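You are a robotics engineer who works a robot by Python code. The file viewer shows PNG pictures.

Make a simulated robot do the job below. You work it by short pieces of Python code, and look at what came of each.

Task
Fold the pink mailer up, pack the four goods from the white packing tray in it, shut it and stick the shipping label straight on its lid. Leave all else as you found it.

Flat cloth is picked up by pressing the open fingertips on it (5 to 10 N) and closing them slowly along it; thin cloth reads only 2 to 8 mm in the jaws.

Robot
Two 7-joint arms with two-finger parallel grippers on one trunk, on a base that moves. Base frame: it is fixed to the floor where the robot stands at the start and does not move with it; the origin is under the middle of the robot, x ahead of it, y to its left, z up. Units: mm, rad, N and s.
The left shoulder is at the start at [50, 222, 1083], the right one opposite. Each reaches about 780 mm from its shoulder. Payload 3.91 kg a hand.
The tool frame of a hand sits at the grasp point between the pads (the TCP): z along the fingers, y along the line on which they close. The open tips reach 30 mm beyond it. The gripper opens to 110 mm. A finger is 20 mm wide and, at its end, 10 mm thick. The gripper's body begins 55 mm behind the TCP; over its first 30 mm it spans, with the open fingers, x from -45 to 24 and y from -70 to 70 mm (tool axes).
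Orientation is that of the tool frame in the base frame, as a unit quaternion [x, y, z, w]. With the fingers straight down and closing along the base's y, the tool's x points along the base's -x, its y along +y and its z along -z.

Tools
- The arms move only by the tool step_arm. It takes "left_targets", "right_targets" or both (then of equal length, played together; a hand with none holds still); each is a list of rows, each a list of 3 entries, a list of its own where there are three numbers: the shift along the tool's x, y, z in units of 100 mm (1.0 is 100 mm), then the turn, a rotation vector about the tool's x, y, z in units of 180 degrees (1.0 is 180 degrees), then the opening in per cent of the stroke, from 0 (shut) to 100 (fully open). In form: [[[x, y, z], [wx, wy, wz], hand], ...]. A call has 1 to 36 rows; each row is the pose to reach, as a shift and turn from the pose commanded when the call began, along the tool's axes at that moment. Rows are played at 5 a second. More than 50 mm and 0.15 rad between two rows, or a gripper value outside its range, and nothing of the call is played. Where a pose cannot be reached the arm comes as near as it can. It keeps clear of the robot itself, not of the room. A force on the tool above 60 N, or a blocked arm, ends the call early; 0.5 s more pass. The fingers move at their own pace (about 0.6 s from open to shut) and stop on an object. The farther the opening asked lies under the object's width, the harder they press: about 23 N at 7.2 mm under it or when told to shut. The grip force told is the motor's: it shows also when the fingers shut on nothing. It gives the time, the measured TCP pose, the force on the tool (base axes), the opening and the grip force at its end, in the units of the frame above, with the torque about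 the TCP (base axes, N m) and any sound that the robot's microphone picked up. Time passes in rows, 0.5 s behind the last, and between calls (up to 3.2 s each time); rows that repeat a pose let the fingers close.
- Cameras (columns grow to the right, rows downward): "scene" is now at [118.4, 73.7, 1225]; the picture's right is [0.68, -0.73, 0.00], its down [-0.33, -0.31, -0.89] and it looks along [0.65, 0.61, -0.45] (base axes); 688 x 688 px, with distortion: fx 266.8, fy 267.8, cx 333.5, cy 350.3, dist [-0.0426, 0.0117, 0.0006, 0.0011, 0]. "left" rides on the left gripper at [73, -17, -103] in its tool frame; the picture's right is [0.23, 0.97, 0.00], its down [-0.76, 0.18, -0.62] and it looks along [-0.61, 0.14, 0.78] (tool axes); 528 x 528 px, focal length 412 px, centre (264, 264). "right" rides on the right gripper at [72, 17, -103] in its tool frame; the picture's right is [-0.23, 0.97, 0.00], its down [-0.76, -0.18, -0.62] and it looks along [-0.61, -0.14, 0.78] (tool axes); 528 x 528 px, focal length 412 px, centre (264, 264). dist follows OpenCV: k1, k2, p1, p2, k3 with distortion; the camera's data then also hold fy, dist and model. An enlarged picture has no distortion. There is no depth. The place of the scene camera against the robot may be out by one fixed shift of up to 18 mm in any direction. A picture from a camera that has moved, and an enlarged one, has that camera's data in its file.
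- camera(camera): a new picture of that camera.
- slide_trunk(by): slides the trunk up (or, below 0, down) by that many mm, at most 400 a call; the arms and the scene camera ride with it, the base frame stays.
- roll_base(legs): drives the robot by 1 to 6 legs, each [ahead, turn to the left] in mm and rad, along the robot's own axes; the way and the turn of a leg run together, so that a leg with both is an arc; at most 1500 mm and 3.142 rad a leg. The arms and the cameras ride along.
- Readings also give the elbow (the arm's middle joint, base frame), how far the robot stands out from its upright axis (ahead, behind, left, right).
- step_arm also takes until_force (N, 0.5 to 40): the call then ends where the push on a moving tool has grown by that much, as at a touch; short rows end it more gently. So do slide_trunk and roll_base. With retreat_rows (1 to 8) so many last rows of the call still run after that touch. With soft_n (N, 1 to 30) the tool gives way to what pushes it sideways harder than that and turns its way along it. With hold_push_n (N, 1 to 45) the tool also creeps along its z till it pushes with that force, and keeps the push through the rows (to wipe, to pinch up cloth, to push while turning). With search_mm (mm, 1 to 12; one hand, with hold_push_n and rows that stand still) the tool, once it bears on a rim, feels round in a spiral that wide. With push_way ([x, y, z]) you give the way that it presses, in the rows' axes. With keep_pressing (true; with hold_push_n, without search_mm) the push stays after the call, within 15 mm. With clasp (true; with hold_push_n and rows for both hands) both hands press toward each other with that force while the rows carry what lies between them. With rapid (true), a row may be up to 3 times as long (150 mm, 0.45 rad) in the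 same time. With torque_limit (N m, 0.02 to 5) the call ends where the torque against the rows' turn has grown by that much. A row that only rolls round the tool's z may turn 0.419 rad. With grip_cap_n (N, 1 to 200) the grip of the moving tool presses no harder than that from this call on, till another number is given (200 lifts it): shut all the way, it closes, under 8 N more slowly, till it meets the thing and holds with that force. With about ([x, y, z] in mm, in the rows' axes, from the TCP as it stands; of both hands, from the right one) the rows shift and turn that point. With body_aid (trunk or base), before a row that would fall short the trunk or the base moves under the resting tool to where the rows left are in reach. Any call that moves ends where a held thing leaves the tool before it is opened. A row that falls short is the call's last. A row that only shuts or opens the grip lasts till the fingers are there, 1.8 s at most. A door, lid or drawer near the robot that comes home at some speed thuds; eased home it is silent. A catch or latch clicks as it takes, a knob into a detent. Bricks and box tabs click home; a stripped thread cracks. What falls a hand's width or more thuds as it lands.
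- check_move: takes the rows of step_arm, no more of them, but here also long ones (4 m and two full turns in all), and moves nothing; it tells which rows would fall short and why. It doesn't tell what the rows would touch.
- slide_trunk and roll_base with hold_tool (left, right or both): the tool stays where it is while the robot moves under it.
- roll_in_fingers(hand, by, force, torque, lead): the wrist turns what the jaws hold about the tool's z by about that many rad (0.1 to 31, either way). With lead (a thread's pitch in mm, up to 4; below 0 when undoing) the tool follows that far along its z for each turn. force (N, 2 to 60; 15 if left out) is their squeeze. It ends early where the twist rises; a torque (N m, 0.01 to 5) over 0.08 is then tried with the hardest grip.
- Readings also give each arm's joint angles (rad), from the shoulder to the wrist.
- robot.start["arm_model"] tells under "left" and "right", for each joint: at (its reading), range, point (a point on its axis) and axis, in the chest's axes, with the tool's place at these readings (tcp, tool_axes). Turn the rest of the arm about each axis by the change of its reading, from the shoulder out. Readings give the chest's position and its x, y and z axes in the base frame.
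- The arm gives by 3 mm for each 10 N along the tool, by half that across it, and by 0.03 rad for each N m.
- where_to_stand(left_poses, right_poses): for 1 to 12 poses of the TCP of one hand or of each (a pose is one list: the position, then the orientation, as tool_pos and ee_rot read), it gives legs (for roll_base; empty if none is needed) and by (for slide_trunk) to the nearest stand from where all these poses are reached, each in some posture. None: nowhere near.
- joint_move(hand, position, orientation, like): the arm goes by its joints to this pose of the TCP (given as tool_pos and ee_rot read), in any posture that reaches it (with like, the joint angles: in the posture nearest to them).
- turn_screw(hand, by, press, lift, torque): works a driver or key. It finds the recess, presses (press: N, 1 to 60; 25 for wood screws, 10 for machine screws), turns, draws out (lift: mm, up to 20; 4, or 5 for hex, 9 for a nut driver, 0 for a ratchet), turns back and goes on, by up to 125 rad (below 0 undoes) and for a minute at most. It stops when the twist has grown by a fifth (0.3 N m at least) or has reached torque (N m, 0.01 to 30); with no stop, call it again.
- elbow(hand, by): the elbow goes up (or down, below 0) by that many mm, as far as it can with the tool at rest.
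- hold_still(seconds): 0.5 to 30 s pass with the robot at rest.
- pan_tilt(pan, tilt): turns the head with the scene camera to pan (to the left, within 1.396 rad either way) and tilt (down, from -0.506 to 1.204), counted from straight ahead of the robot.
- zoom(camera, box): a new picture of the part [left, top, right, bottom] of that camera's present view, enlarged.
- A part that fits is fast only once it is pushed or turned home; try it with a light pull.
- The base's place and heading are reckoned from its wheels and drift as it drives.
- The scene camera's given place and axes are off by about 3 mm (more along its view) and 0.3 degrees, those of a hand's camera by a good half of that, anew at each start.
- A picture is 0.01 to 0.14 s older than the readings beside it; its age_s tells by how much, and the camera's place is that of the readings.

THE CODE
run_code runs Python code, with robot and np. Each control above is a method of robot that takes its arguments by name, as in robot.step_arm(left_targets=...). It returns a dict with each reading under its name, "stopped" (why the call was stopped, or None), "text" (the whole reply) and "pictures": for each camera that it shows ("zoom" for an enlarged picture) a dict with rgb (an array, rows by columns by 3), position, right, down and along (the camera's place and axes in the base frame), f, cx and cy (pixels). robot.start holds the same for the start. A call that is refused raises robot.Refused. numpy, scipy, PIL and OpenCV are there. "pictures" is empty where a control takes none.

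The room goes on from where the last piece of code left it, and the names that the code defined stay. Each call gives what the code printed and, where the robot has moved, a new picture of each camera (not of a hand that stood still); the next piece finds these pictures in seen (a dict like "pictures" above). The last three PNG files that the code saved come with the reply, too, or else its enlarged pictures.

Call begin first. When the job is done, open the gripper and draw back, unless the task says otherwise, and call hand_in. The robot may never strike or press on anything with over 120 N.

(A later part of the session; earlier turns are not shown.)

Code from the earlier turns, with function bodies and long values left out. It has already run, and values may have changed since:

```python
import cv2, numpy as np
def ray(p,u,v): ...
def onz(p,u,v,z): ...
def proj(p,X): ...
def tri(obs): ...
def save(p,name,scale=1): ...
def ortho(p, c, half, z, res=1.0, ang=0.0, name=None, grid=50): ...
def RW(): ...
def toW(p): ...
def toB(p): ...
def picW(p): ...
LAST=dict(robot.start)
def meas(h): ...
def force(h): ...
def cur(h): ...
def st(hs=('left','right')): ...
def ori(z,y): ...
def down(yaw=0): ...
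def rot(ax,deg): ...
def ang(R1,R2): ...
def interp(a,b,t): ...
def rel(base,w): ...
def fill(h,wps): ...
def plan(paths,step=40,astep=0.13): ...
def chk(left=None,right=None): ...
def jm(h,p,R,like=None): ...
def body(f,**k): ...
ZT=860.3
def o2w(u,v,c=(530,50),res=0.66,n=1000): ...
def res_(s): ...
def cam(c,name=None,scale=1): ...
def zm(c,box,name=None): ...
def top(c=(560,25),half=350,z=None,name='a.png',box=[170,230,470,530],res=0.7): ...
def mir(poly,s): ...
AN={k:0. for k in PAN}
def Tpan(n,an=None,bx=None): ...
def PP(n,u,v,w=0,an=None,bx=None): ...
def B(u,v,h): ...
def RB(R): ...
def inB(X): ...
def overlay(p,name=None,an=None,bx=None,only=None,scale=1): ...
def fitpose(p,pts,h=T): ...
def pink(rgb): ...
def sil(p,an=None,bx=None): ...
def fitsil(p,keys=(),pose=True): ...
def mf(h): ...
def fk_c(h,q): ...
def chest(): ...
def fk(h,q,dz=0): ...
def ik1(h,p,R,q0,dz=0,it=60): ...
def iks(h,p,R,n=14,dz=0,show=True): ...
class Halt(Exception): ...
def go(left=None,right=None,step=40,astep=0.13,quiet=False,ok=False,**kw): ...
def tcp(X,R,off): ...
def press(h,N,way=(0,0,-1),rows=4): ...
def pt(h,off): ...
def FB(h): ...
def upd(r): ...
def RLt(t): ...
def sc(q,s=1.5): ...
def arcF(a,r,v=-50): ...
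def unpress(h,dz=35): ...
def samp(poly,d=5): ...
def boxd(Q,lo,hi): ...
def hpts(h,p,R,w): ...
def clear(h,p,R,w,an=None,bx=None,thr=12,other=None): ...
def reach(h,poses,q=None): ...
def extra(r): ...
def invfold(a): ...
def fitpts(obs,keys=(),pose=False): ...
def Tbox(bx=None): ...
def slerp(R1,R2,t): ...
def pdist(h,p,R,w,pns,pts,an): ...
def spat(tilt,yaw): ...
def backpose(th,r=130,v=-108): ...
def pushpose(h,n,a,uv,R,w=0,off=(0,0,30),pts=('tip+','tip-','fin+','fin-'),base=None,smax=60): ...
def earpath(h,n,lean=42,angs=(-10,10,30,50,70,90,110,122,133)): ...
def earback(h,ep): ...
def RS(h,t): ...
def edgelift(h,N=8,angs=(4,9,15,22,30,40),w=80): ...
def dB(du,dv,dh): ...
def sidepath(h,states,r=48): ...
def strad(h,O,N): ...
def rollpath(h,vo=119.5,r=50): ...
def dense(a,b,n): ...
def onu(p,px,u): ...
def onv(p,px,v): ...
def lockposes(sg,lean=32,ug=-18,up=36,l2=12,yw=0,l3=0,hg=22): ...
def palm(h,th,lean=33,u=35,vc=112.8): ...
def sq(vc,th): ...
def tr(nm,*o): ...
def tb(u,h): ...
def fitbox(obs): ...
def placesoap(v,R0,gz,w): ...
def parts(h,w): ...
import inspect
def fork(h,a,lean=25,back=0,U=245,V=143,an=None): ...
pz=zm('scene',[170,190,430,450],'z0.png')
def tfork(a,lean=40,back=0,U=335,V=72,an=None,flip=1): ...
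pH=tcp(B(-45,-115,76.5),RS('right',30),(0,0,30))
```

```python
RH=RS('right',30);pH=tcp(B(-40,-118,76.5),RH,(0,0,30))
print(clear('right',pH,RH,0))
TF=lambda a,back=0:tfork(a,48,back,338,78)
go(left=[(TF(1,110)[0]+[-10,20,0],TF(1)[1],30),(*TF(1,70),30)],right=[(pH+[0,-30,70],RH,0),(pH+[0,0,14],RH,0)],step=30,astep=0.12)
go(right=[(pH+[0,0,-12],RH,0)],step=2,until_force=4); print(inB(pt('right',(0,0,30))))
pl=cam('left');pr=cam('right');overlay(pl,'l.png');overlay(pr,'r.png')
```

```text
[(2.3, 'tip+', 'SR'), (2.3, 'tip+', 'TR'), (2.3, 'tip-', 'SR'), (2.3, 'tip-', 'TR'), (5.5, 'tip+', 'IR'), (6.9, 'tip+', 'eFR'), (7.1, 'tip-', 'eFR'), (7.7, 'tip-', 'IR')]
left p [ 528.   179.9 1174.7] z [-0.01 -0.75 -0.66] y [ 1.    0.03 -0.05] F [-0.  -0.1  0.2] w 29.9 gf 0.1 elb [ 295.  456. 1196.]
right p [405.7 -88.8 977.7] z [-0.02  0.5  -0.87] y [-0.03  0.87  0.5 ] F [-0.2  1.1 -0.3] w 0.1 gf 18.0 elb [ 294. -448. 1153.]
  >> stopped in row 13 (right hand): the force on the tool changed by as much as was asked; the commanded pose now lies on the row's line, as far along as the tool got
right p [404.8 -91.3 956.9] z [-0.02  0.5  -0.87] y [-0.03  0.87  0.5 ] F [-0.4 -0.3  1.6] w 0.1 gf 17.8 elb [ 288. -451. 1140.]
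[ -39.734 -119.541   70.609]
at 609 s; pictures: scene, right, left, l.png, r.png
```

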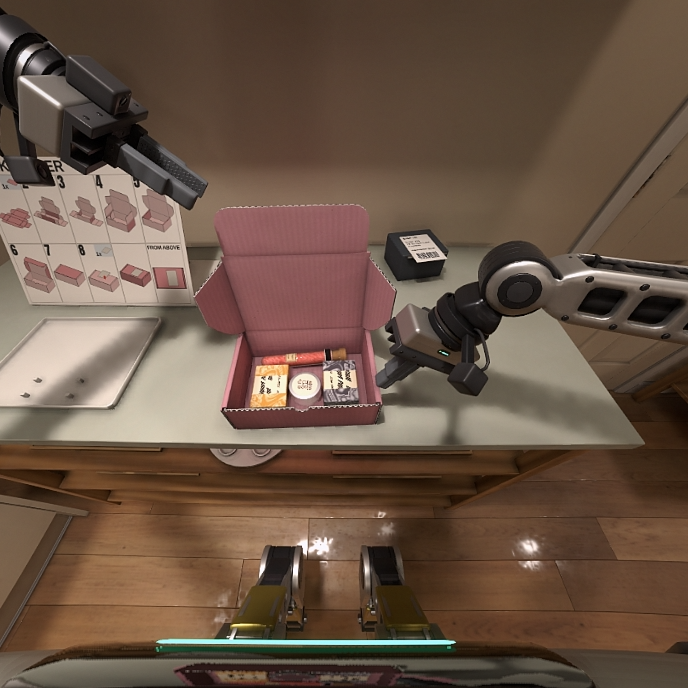

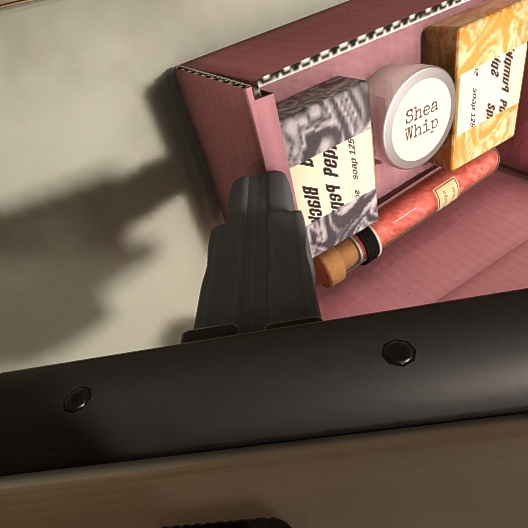

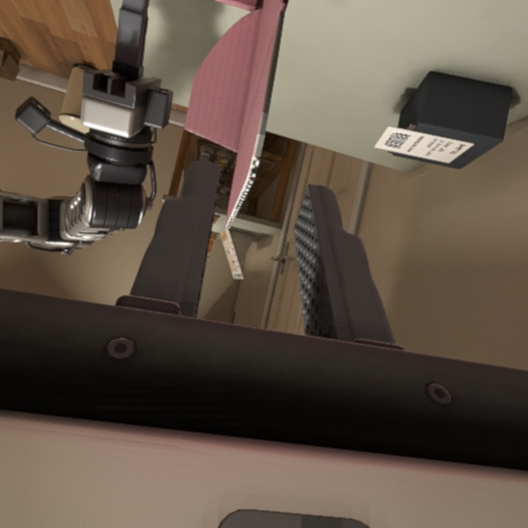

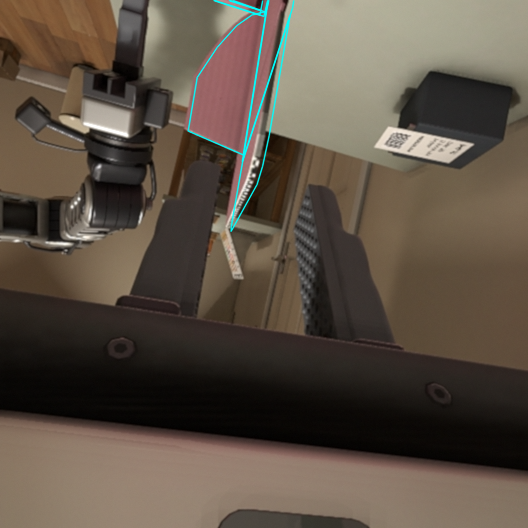

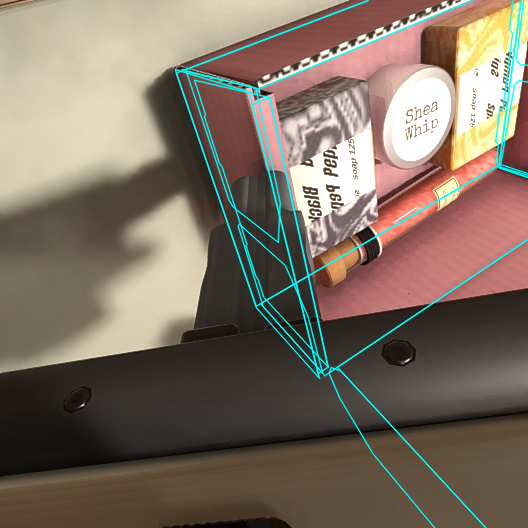

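```python
pH=tcp(B(-40,-104,80),RH,(0,0,30))
p,R=cur('right')
go(right=[(p+[0,0,20],RH,0),(pH+[0,0,10],RH,0)],quiet=True)
go(right=[(pH+[0,0,-12],RH,0)],step=2,until_force=4); print(inB(pt('right',(0,0,30))))
press('right',10)
go(left=[(*TF(1),30)],step=8,until_force=3)
if LAST['stopped']: raise Halt('touch')
go(left=[(*TF(1),w_) for w_ in (20,12,7,2,2,2)],ok=True)
go(left=[(*TF(a),2) for a in range(5,50,5)],ok=True)
st(['right'])
pz=zm('scene',[170,190,430,450]);overlay(pz,'z.png',an=dict(AN,tuck=45))
```

```text
>> stopped in row 9 (right hand): the force on the tool changed by as much as was asked; the commanded pose now lies on the row's line, as far along as the tool got
right p [404.  -73.9 965.1] z [-0.02  0.5  -0.87] y [-0.04  0.86  0.5 ] F [ 0.2 -0.4  1. ] w 0.1 gf 17.8 elb [ 302. -440. 1140.]
[ -39.847 -102.064   78.849]
right p [403.7 -74.3 964. ] z [-0.02  0.51 -0.86] y [-0.03  0.86  0.51] F [-0.1 -0.3  9.3] w 0.1 gf 18.0 elb [ 302. -439. 1142.]
left p [ 526.   127.  1128.3] z [-0.01 -0.75 -0.66] y [ 1.    0.04 -0.05] F [ 0.2 -0.1 -0.5] w 29.9 gf 0.0 elb [ 311.  441. 1180.]
left p [ 526.   127.3 1128.4] z [-0.01 -0.75 -0.66] y [ 1.    0.03 -0.05] F [-0.3  0.4  0.1] w 2.1 gf 23.0 elb [ 311.  441. 1180.]
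left p [ 488.5  125.7 1117. ] z [ 0.46 -0.73 -0.5 ] y [0.76 0.03 0.65] F [-1.9  0.3  0. ] w 2.4 gf 22.9 elb [ 233.  495. 1170.]
right p [403.7 -73.8 963.9] z [-0.02  0.51 -0.86] y [-0.03  0.86  0.51] F [-0.5 -0.1 10.2] w 0.1 gf 17.9 elb [ 302. -439. 1142.]
at 620 s; pictures: scene, right, left, z.png
```

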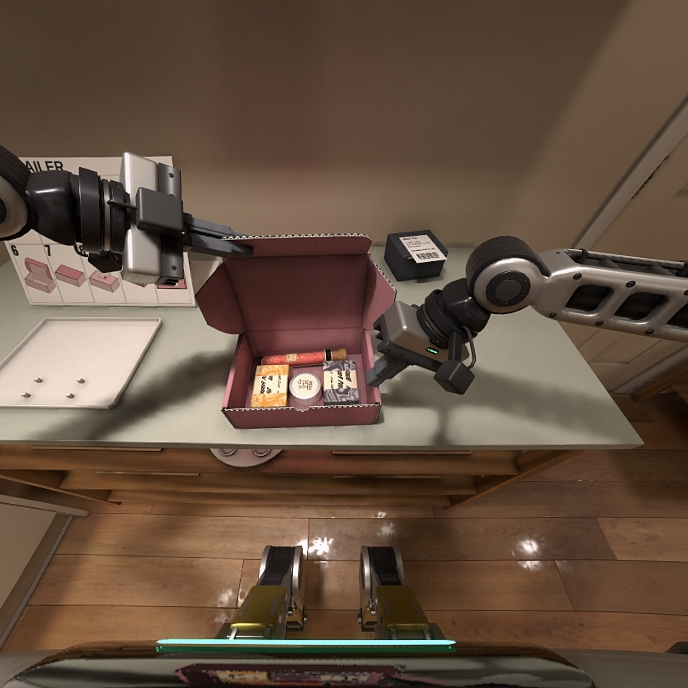

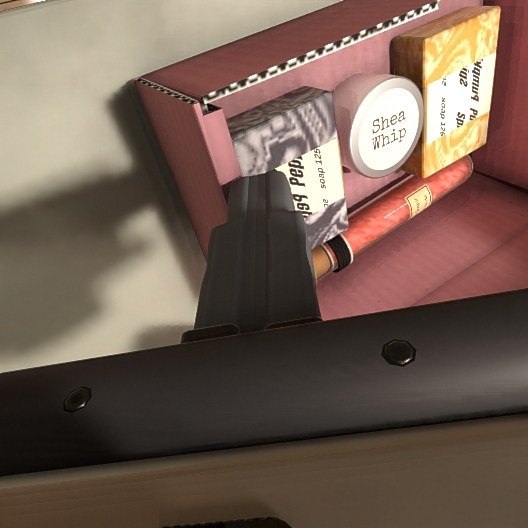

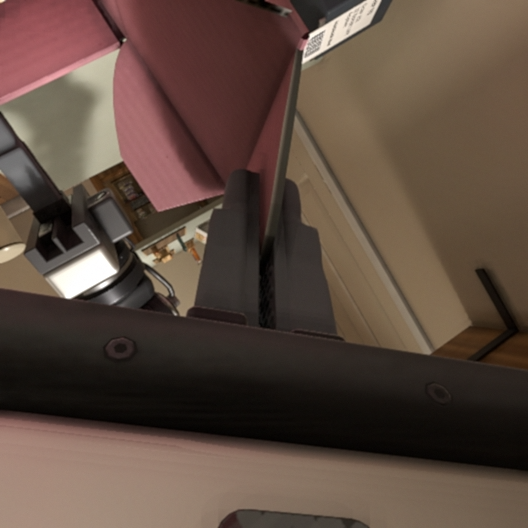

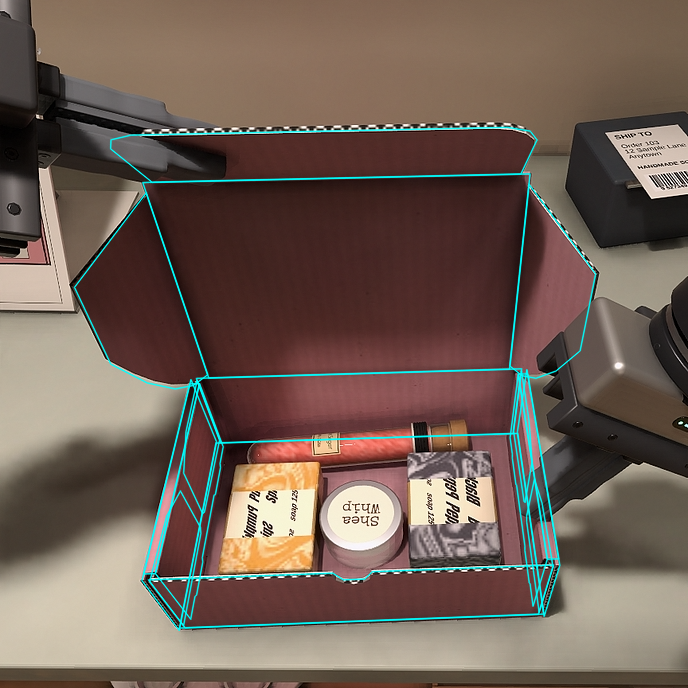

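```python
go(left=[(*TF(a),2) for a in range(48,75,3)],ok=True)
go(left=[(*TF(a),2) for a in range(75,97,3)],ok=True)
print(LAST['left_joint angles'],LAST['left_wrist_torque'])
st(['right'])
pz=zm('scene',[170,190,430,450]);overlay(pz,'z.png',an=dict(AN,tuck=96))
```

```text
left p [ 473.7  125.1 1096.7] z [ 0.64 -0.73 -0.25] y [0.38 0.01 0.92] F [-2.4  1.6  0.1] w 2.4 gf 23.0 elb [ 199.  504. 1147.]
left p [ 470.2  125.4 1076.3] z [ 0.69 -0.72  0.02] y [-0.02 -0.    1.  ] F [-2.7 -0.   0.1] w 2.4 gf 22.7 elb [ 164.  490. 1069.]
[0.321, 1.147, -0.696, 2.353, -0.316, -0.176, -0.23] [0.05, 0.52, -0.2]
right p [403.2 -73.6 964.4] z [-0.01  0.51 -0.86] y [-0.04  0.86  0.51] F [-1.4 -0.3 11.1] w 0.1 gf 18.1 elb [ 302. -439. 1142.]
at 624 s; pictures: scene, left, z.png
```

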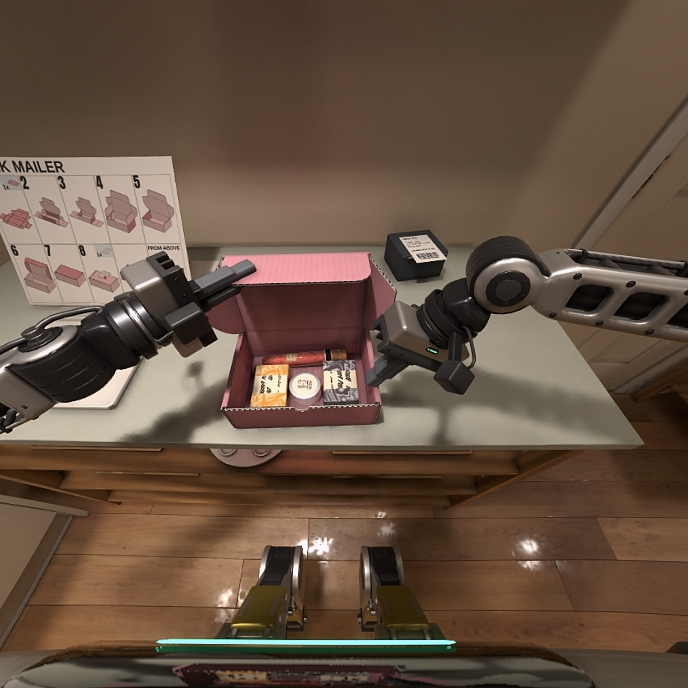

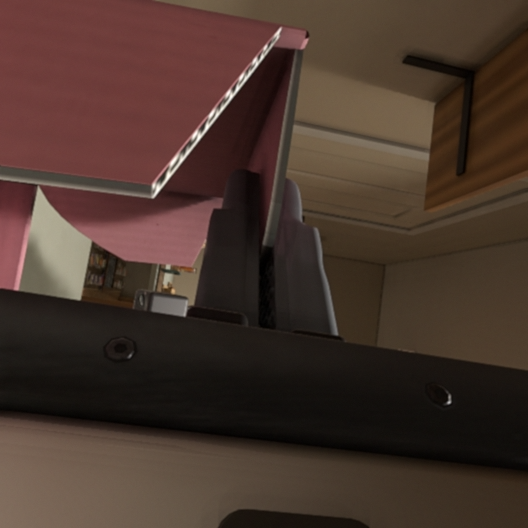

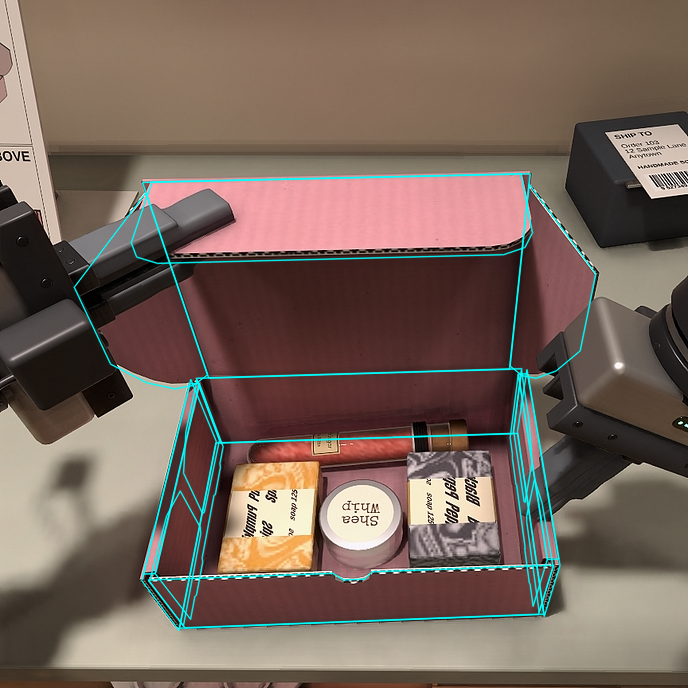

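```python
go(left=[(*TF(a),2) for a in range(92,59,-4)],ok=True)
p,R=TF(60)
go(left=[(p,R,w_) for w_ in (8,14,20,26,26)],ok=True)
go(left=[(p+[0,70,0],R,26),(p+[10,130,30],R,26)],step=15,ok=True)
unpress('right',40)
p,R=cur('right')
go(left=[([470,300,ZT+280],RS('left',30),26)],right=[([450,-190,ZT+260],RS('right',30),0)],ok=True,step=25,astep=0.1)
pz=zm('scene',[170,190,430,450],'z0.png');overlay(pz,'z.png',an=dict(AN,tuck=60))
```

```text
left p [ 480.7  125.1 1106.3] z [ 0.58 -0.72 -0.38] y [0.56 0.02 0.83] F [-0.8  0.2  1.3] w 2.5 gf 23.7 elb [ 216.  502. 1170.]
left p [ 480.8  125.4 1106.4] z [ 0.58 -0.72 -0.37] y [0.56 0.03 0.83] F [-0.3  0.3 -0.1] w 25.8 gf 0.1 elb [ 214.  503. 1170.]
left p [ 492.7  255.2 1136.8] z [ 0.58 -0.72 -0.37] y [0.56 0.03 0.83] F [0.2 0.6 0.2] w 25.8 gf 0.0 elb [ 127.  524. 1190.]
left p [ 471.5  301.5 1138.2] z [ 0.02 -0.51 -0.86] y [-0.04  0.86 -0.51] F [ 0.  -0.6 -0.4] w 25.8 gf 0.1 elb [ 218.  505. 1203.]
right p [ 448.2 -192.8 1120.3] z [-0.02  0.5  -0.87] y [-0.03  0.86  0.5 ] F [ 0.3 -0.6 -0.5] w 0.1 gf 18.0 elb [ 253. -477. 1200.]
at 638 s; pictures: scene, right, left, z0.png, z.png
```

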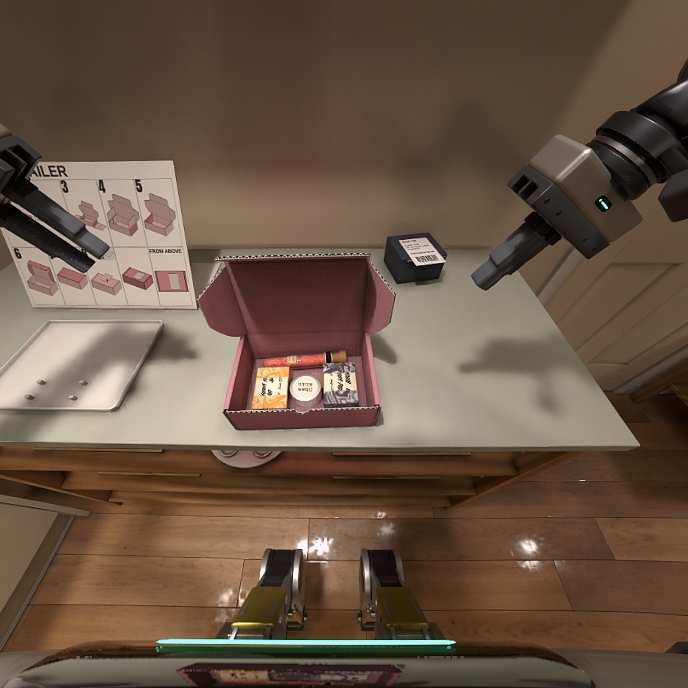

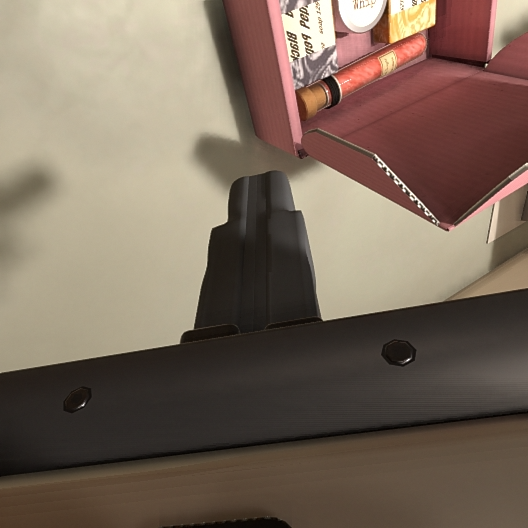

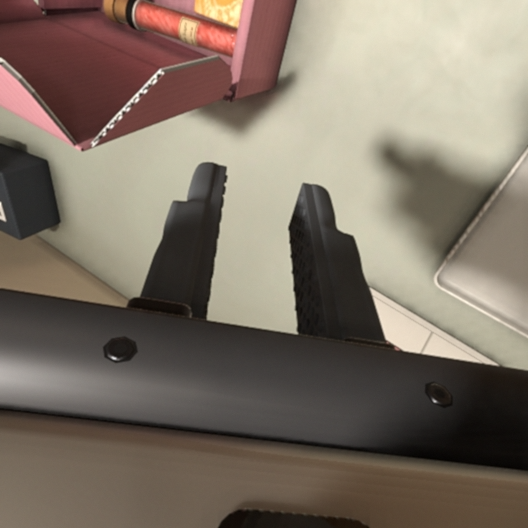

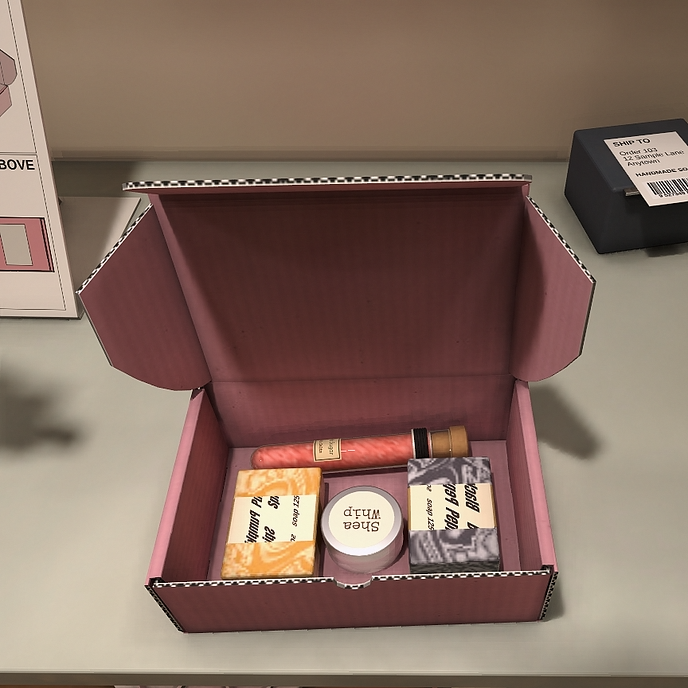

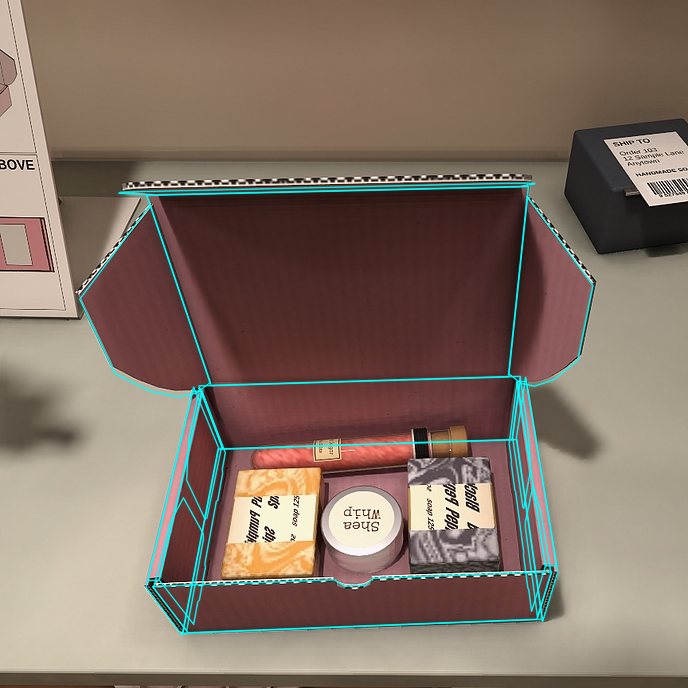

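```python
AN['tuck']=57
def flp(h,psi,v,r=108,s=36,lean=35):
    sg=1 if h=='left' else -1;a=np.radians(psi);R=RS(h,lean)
    return tcp(B(76-r*np.sin(a)-s*np.cos(a),sg*v,73.5+r*np.cos(a)-s*np.sin(a)),R,(0,-sg*10,30)),R
for h in ('left','right'):
    for psi,v,a in ((-3,150,60),(-3,120,75),(-3,102,95),(25,102,95),(55,102,95)):
        an=dict(AN,lid=psi+2,dL=a,dR=a)
        print(h,psi,v,clear(h,*flp(h,psi,v),0,an,thr=15))
    reach(h,[flp(h,-3,160),flp(h,-3,102),flp(h,55,102)])
go(left=[(*flp('left',-3,175),0),(*flp('left',-3,145),0)],right=[(*flp('right',-3,175),0),(*flp('right',-3,145),0)],step=20)
pl=cam('left');pr=cam('right');overlay(pl,'l.png');overlay(pr,'r.png')
```

```text
left -3 150 []
left -3 120 [(2.6, 'tip-', 'dL'), (10.3, 'tip+', 'dL')]
left -3 102 [(-0.6, 'tip-', 'dL'), (7.1, 'tip+', 'dL'), (9.6, 'fin-', 'dL')]
left 25 102 [(-0.2, 'tip-', 'dL'), (7.5, 'tip+', 'dL'), (8.4, 'fin-', 'dL')]
left 55 102 [(0.1, 'tip-', 'dL'), (7.9, 'fin-', 'dL'), (8.0, 'tip+', 'dL'), (11.8, 'fin-', 'lid')]
    left [ 478.  232. 1062.] err 0.0 mg 0.65 [ 1.29  1.19 -1.17  1.85  1.99 -1.35  0.66] [ 233.  494. 1171.]
    left [ 480.  174. 1062.] err 0.0 mg 0.62 [ 1.28  1.05 -1.14  1.9   1.89 -1.32  0.84] [ 267.  474. 1159.]
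    left [401. 171. 985.] err 0.0 mg 0.31 [ 1.    1.23 -1.15  2.2   1.72 -1.09  0.88] [ 210.  499. 1142.]
right -3 150 []
right -3 120 [(2.7, 'tip+', 'dR'), (10.4, 'tip-', 'dR')]
right -3 102 [(-0.7, 'tip+', 'dR'), (7.2, 'tip-', 'dR'), (9.6, 'fin+', 'dR')]
right 25 102 [(-0.3, 'tip+', 'dR'), (7.7, 'tip-', 'dR'), (8.5, 'fin+', 'dR')]
right 55 102 [(-0.2, 'tip+', 'dR'), (8.0, 'fin+', 'dR'), (8.1, 'tip-', 'dR'), (11.8, 'fin+', 'lid')]
    right [ 492. -139. 1062.] err 0.0 mg 0.68 [ 1.34  0.93 -1.2   1.82  1.9  -1.33  0.8 ] [ 296. -447. 1161.]
    right [ 490.  -81. 1062.] err 0.0 mg 0.68 [ 1.34  0.78 -1.21  1.83  1.81 -1.3   0.96] [ 327. -416. 1154.]
    right [411. -84. 985.] err 0.0 mg 0.37 [ 1.1   0.93 -1.24  2.14  1.59 -1.12  1.06] [ 281. -447. 1118.]
left p [ 479.3  216.6 1063.7] z [ 0.02 -0.58 -0.82] y [-0.03  0.82 -0.58] F [ 0.1  0.6 -0.3] w 0.1 gf 11.3 elb [ 242.  491. 1177.]
right p [ 488.5 -125.3 1062.6] z [-0.03  0.57 -0.82] y [-0.03  0.82  0.57] F [-0.4 -0.1 -1.2] w 0.1 gf 18.5 elb [ 302. -443. 1168.]
at 640 s; pictures: scene, right, left, l.png, r.png
```

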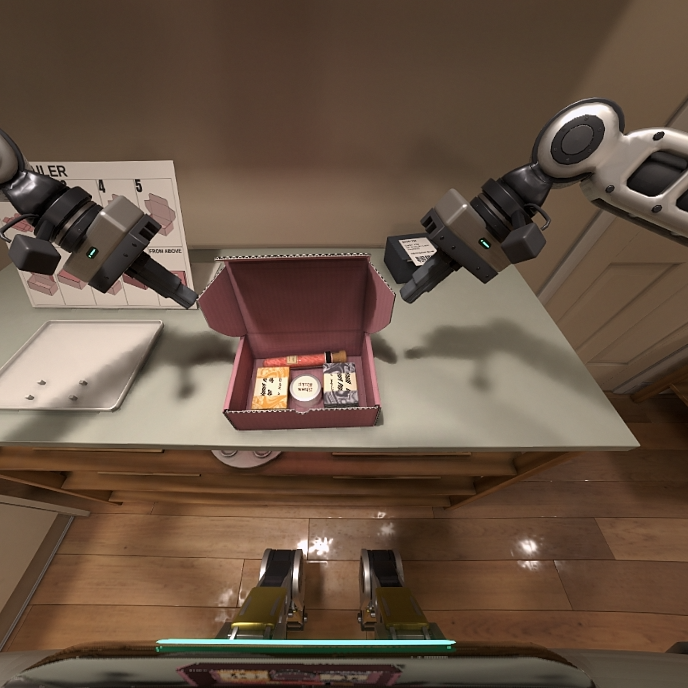

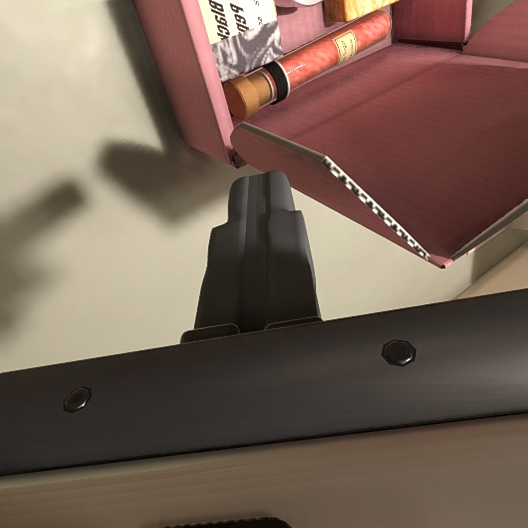

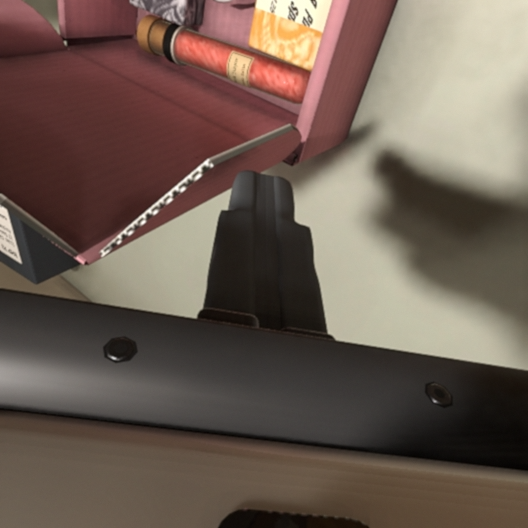

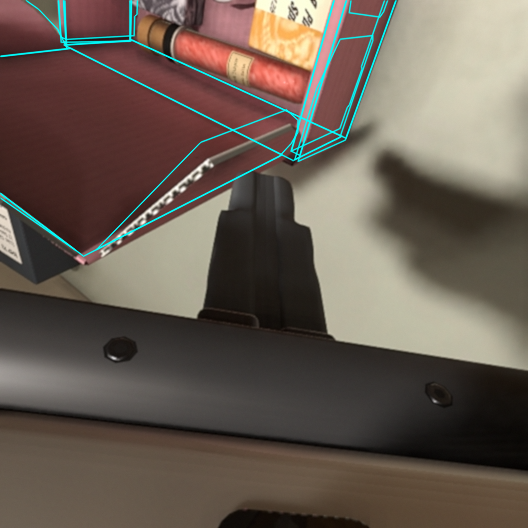

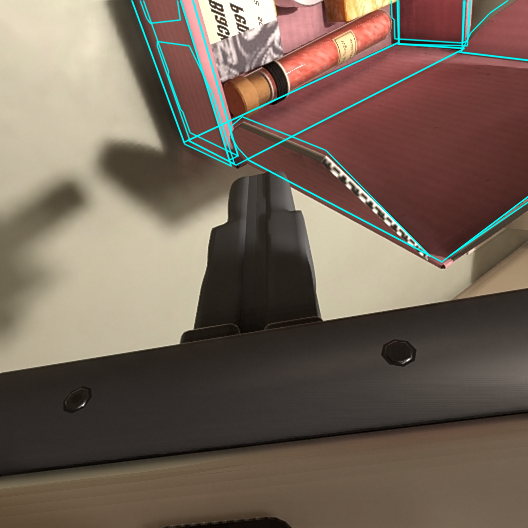

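```python
V_=[135,128,122,116,111,107,104,102,102]
go(left=[(*flp('left',-3,v),0) for v in V_],right=[(*flp('right',-3,v),0) for v in V_])
an=dict(AN,dL=93,dR=93)
pl=cam('left');pr=cam('right');overlay(pl,'l.png',an=an);overlay(pr,'r.png',an=an)
pz=zm('scene',[170,190,430,450],'z0.png')
```

```text
left p [ 481.2  175.  1062.8] z [ 0.02 -0.57 -0.82] y [-0.03  0.82 -0.57] F [-0.5  3.   1.8] w 0.1 gf 11.7 elb [ 265.  479. 1176.]
right p [ 488.6  -83.5 1063.3] z [-0.03  0.57 -0.82] y [-0.03  0.82  0.58] F [-0.3 -2.1 -0.1] w 0.1 gf 17.4 elb [ 323. -422. 1176.]
at 642 s; pictures: scene, right, left, l.png, r.png, z0.png
```

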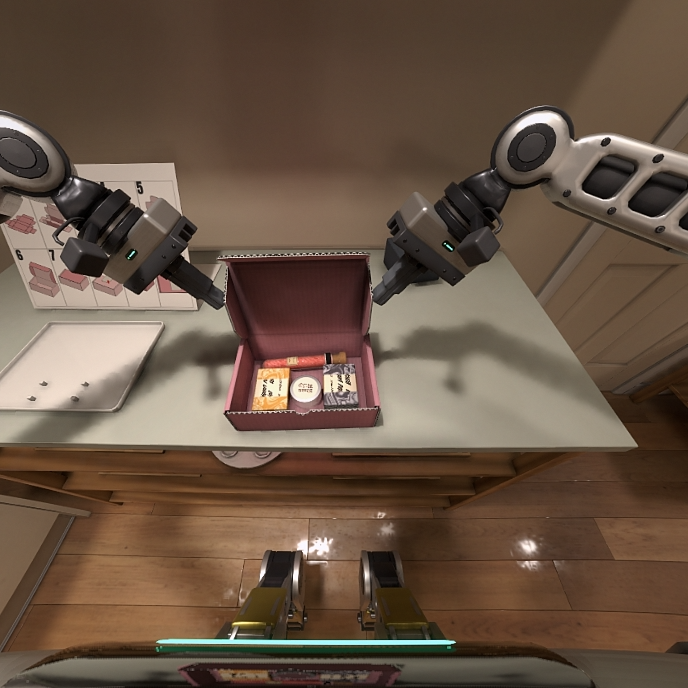

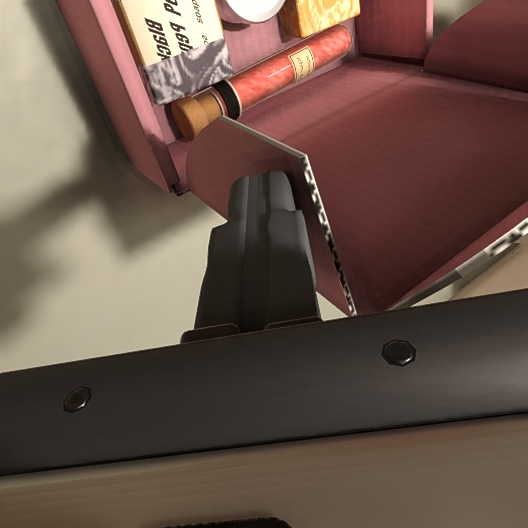

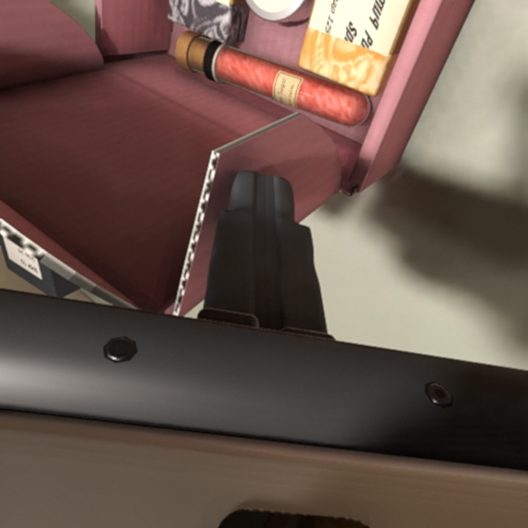

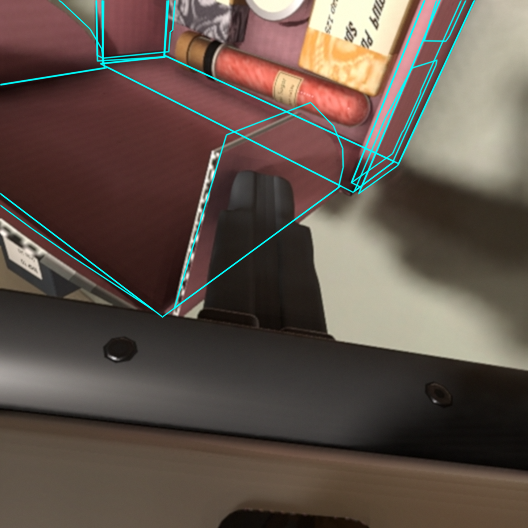

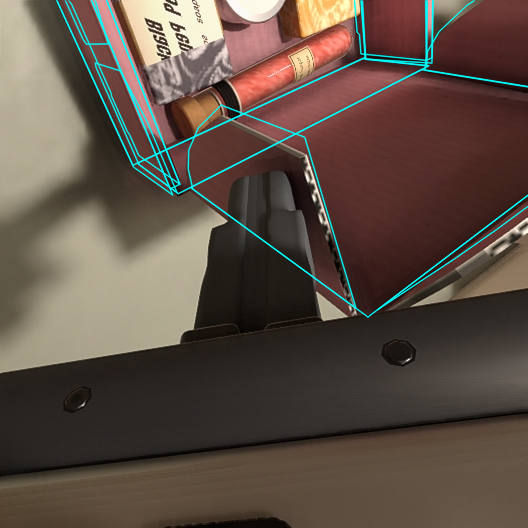

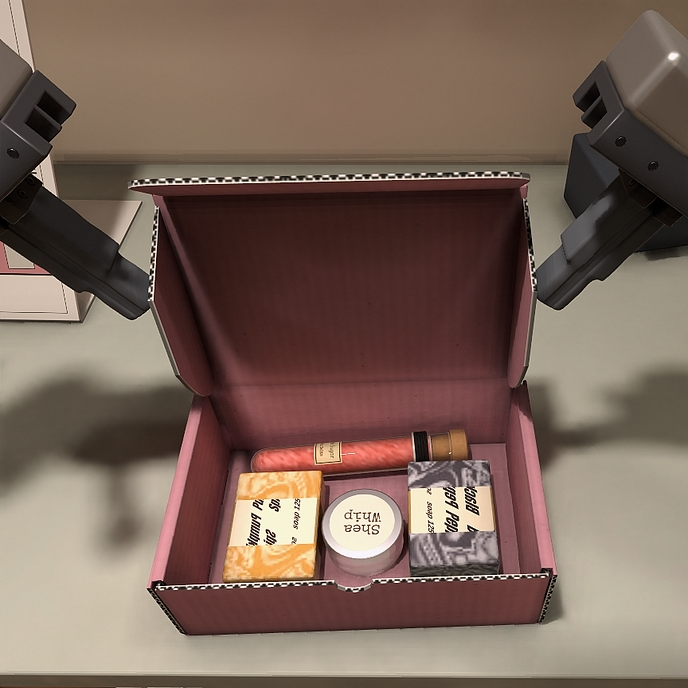

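```python
AN.update(dL=93,dR=93)
fitpts([(pl,'dL',(260,165.5,-1.5),(214,152)),(pl,'dL',(207,165.5,-1.5),(298,115)),(pr,'dR',(260,-165.5,-1.5),(304,155)),(pr,'dR',(207,-165.5,-1.5),(226,118)),
(pz,'dL',(260,165.5,-1.5),(152,307)),(pz,'dR',(260,-165.5,-1.5),(534,297)),(pz,'dL',(207,165.5,-1.5),(181,376)),(pz,'dR',(207,-165.5,-1.5),(522,371))],keys=('lid','dL','dR'))
print(mf('left'),mf('right'))
```

```text
{'x': 439.3, 'y': 44.7, 'a': 2.2} {'lid': -4.3, 'dL': 97.6, 'dR': 93.2} res mm [-1.1 -1.7  0.  -3.4  1.3 -0.3 -1.5 -2.1 -0.6 -2.9 -0.6 -2.7 -1.7  1.6  1.2 -1.3]
[-0.518  3.037  1.8  ] [-0.25  -2.104 -0.1  ]
at 642 s; pictures: none, as the robot has not moved
```

```python
P_=np.arange(0,29,4)
go(left=[(*flp('left',a,102),0) for a in P_],right=[(*flp('right',a,100.5),0) for a in P_])
an=dict(AN,lid=28)
pz=zm('scene',[170,190,430,450],'z0.png');overlay(pz,'z.png',an=an)
```

```text
left p [ 429.9  170.8 1030.7] z [ 0.02 -0.57 -0.82] y [-0.03  0.82 -0.57] F [0.8 0.8 1.1] w 0.1 gf 11.4 elb [ 235.  493. 1171.]
right p [ 435.   -82.8 1032.6] z [-0.03  0.58 -0.82] y [-0.03  0.82  0.58] F [ 0.4 -1.7  1.8] w 0.1 gf 17.9 elb [ 297. -443. 1162.]
at 644 s; pictures: scene, right, left, z0.png, z.png
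```

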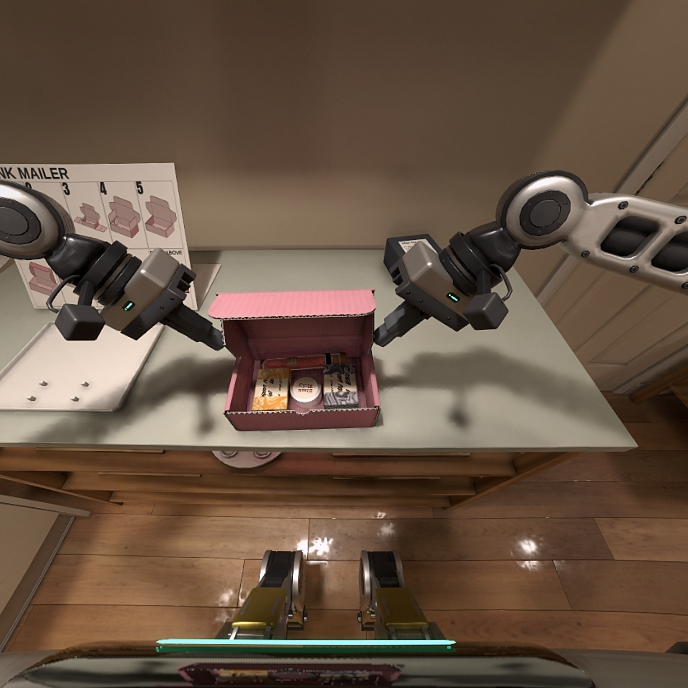

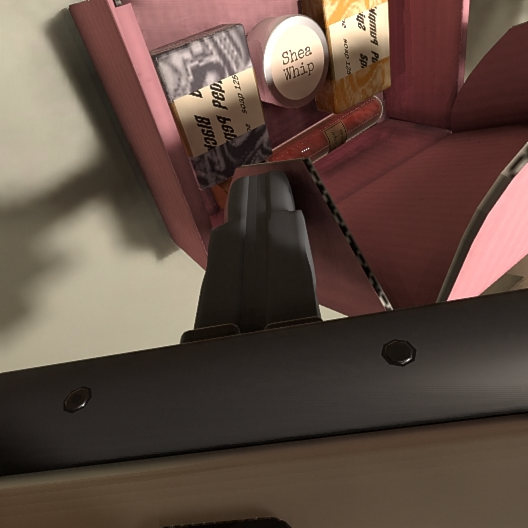

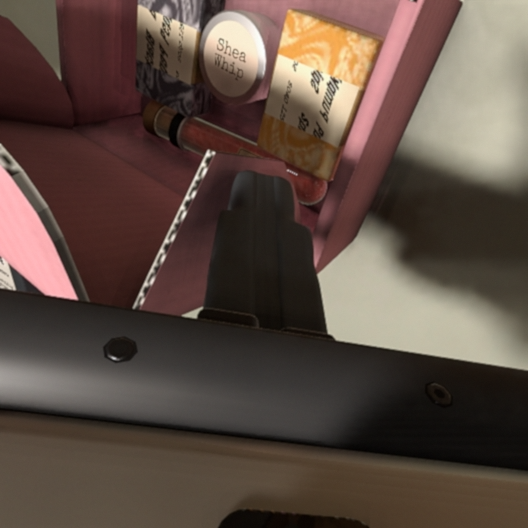

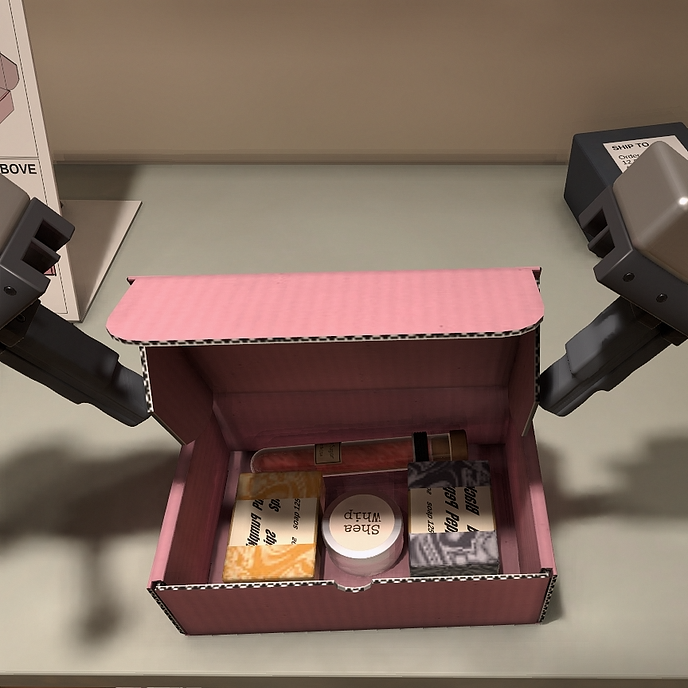

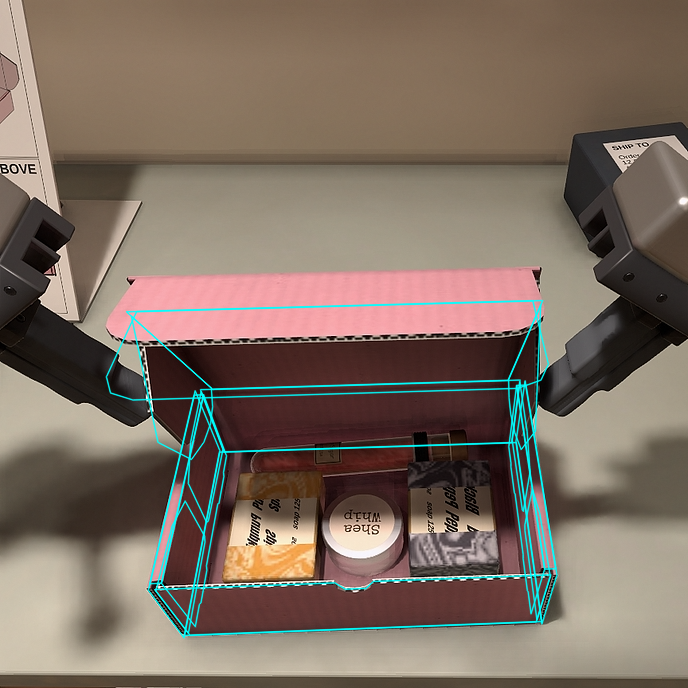

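```python
P_=[24,20,16,12]
go(left=[(*flp('left',a,102),0) for a in P_],right=[(*flp('right',a,100.5),0) for a in P_])
V_=[108,116,126,138,150,175,200]
go(left=[(*flp('left',12,v),0) for v in V_],right=[(*flp('right',12,v),0) for v in V_])
pl=cam('left');pr=cam('right');save(pl,'l.png');save(pr,'r.png')
pz=zm('scene',[170,190,430,450],'z0.png')
```

```text
left p [ 452.9  173.4 1050.3] z [ 0.02 -0.57 -0.82] y [-0.03  0.82 -0.57] F [-0.4  1.3 -1.1] w 0.1 gf 11.1 elb [ 250.  486. 1173.]
right p [ 462.1  -81.9 1050.7] z [-0.03  0.57 -0.82] y [-0.03  0.82  0.58] F [ 0.  -0.6 -1.7] w 0.1 gf 18.0 elb [ 312. -429. 1171.]
left p [ 451.2  269.9 1049.9] z [ 0.02 -0.58 -0.82] y [-0.03  0.82 -0.58] F [-0.3  0.5  0.7] w 0.1 gf 11.7 elb [ 192.  511. 1185.]
right p [ 464.8 -183.  1051.2] z [-0.03  0.58 -0.82] y [-0.03  0.81  0.58] F [-1.1  0.1  0. ] w 0.1 gf 18.2 elb [ 254. -479. 1172.]
at 647 s; pictures: scene, right, left, l.png, r.png, z0.png
```

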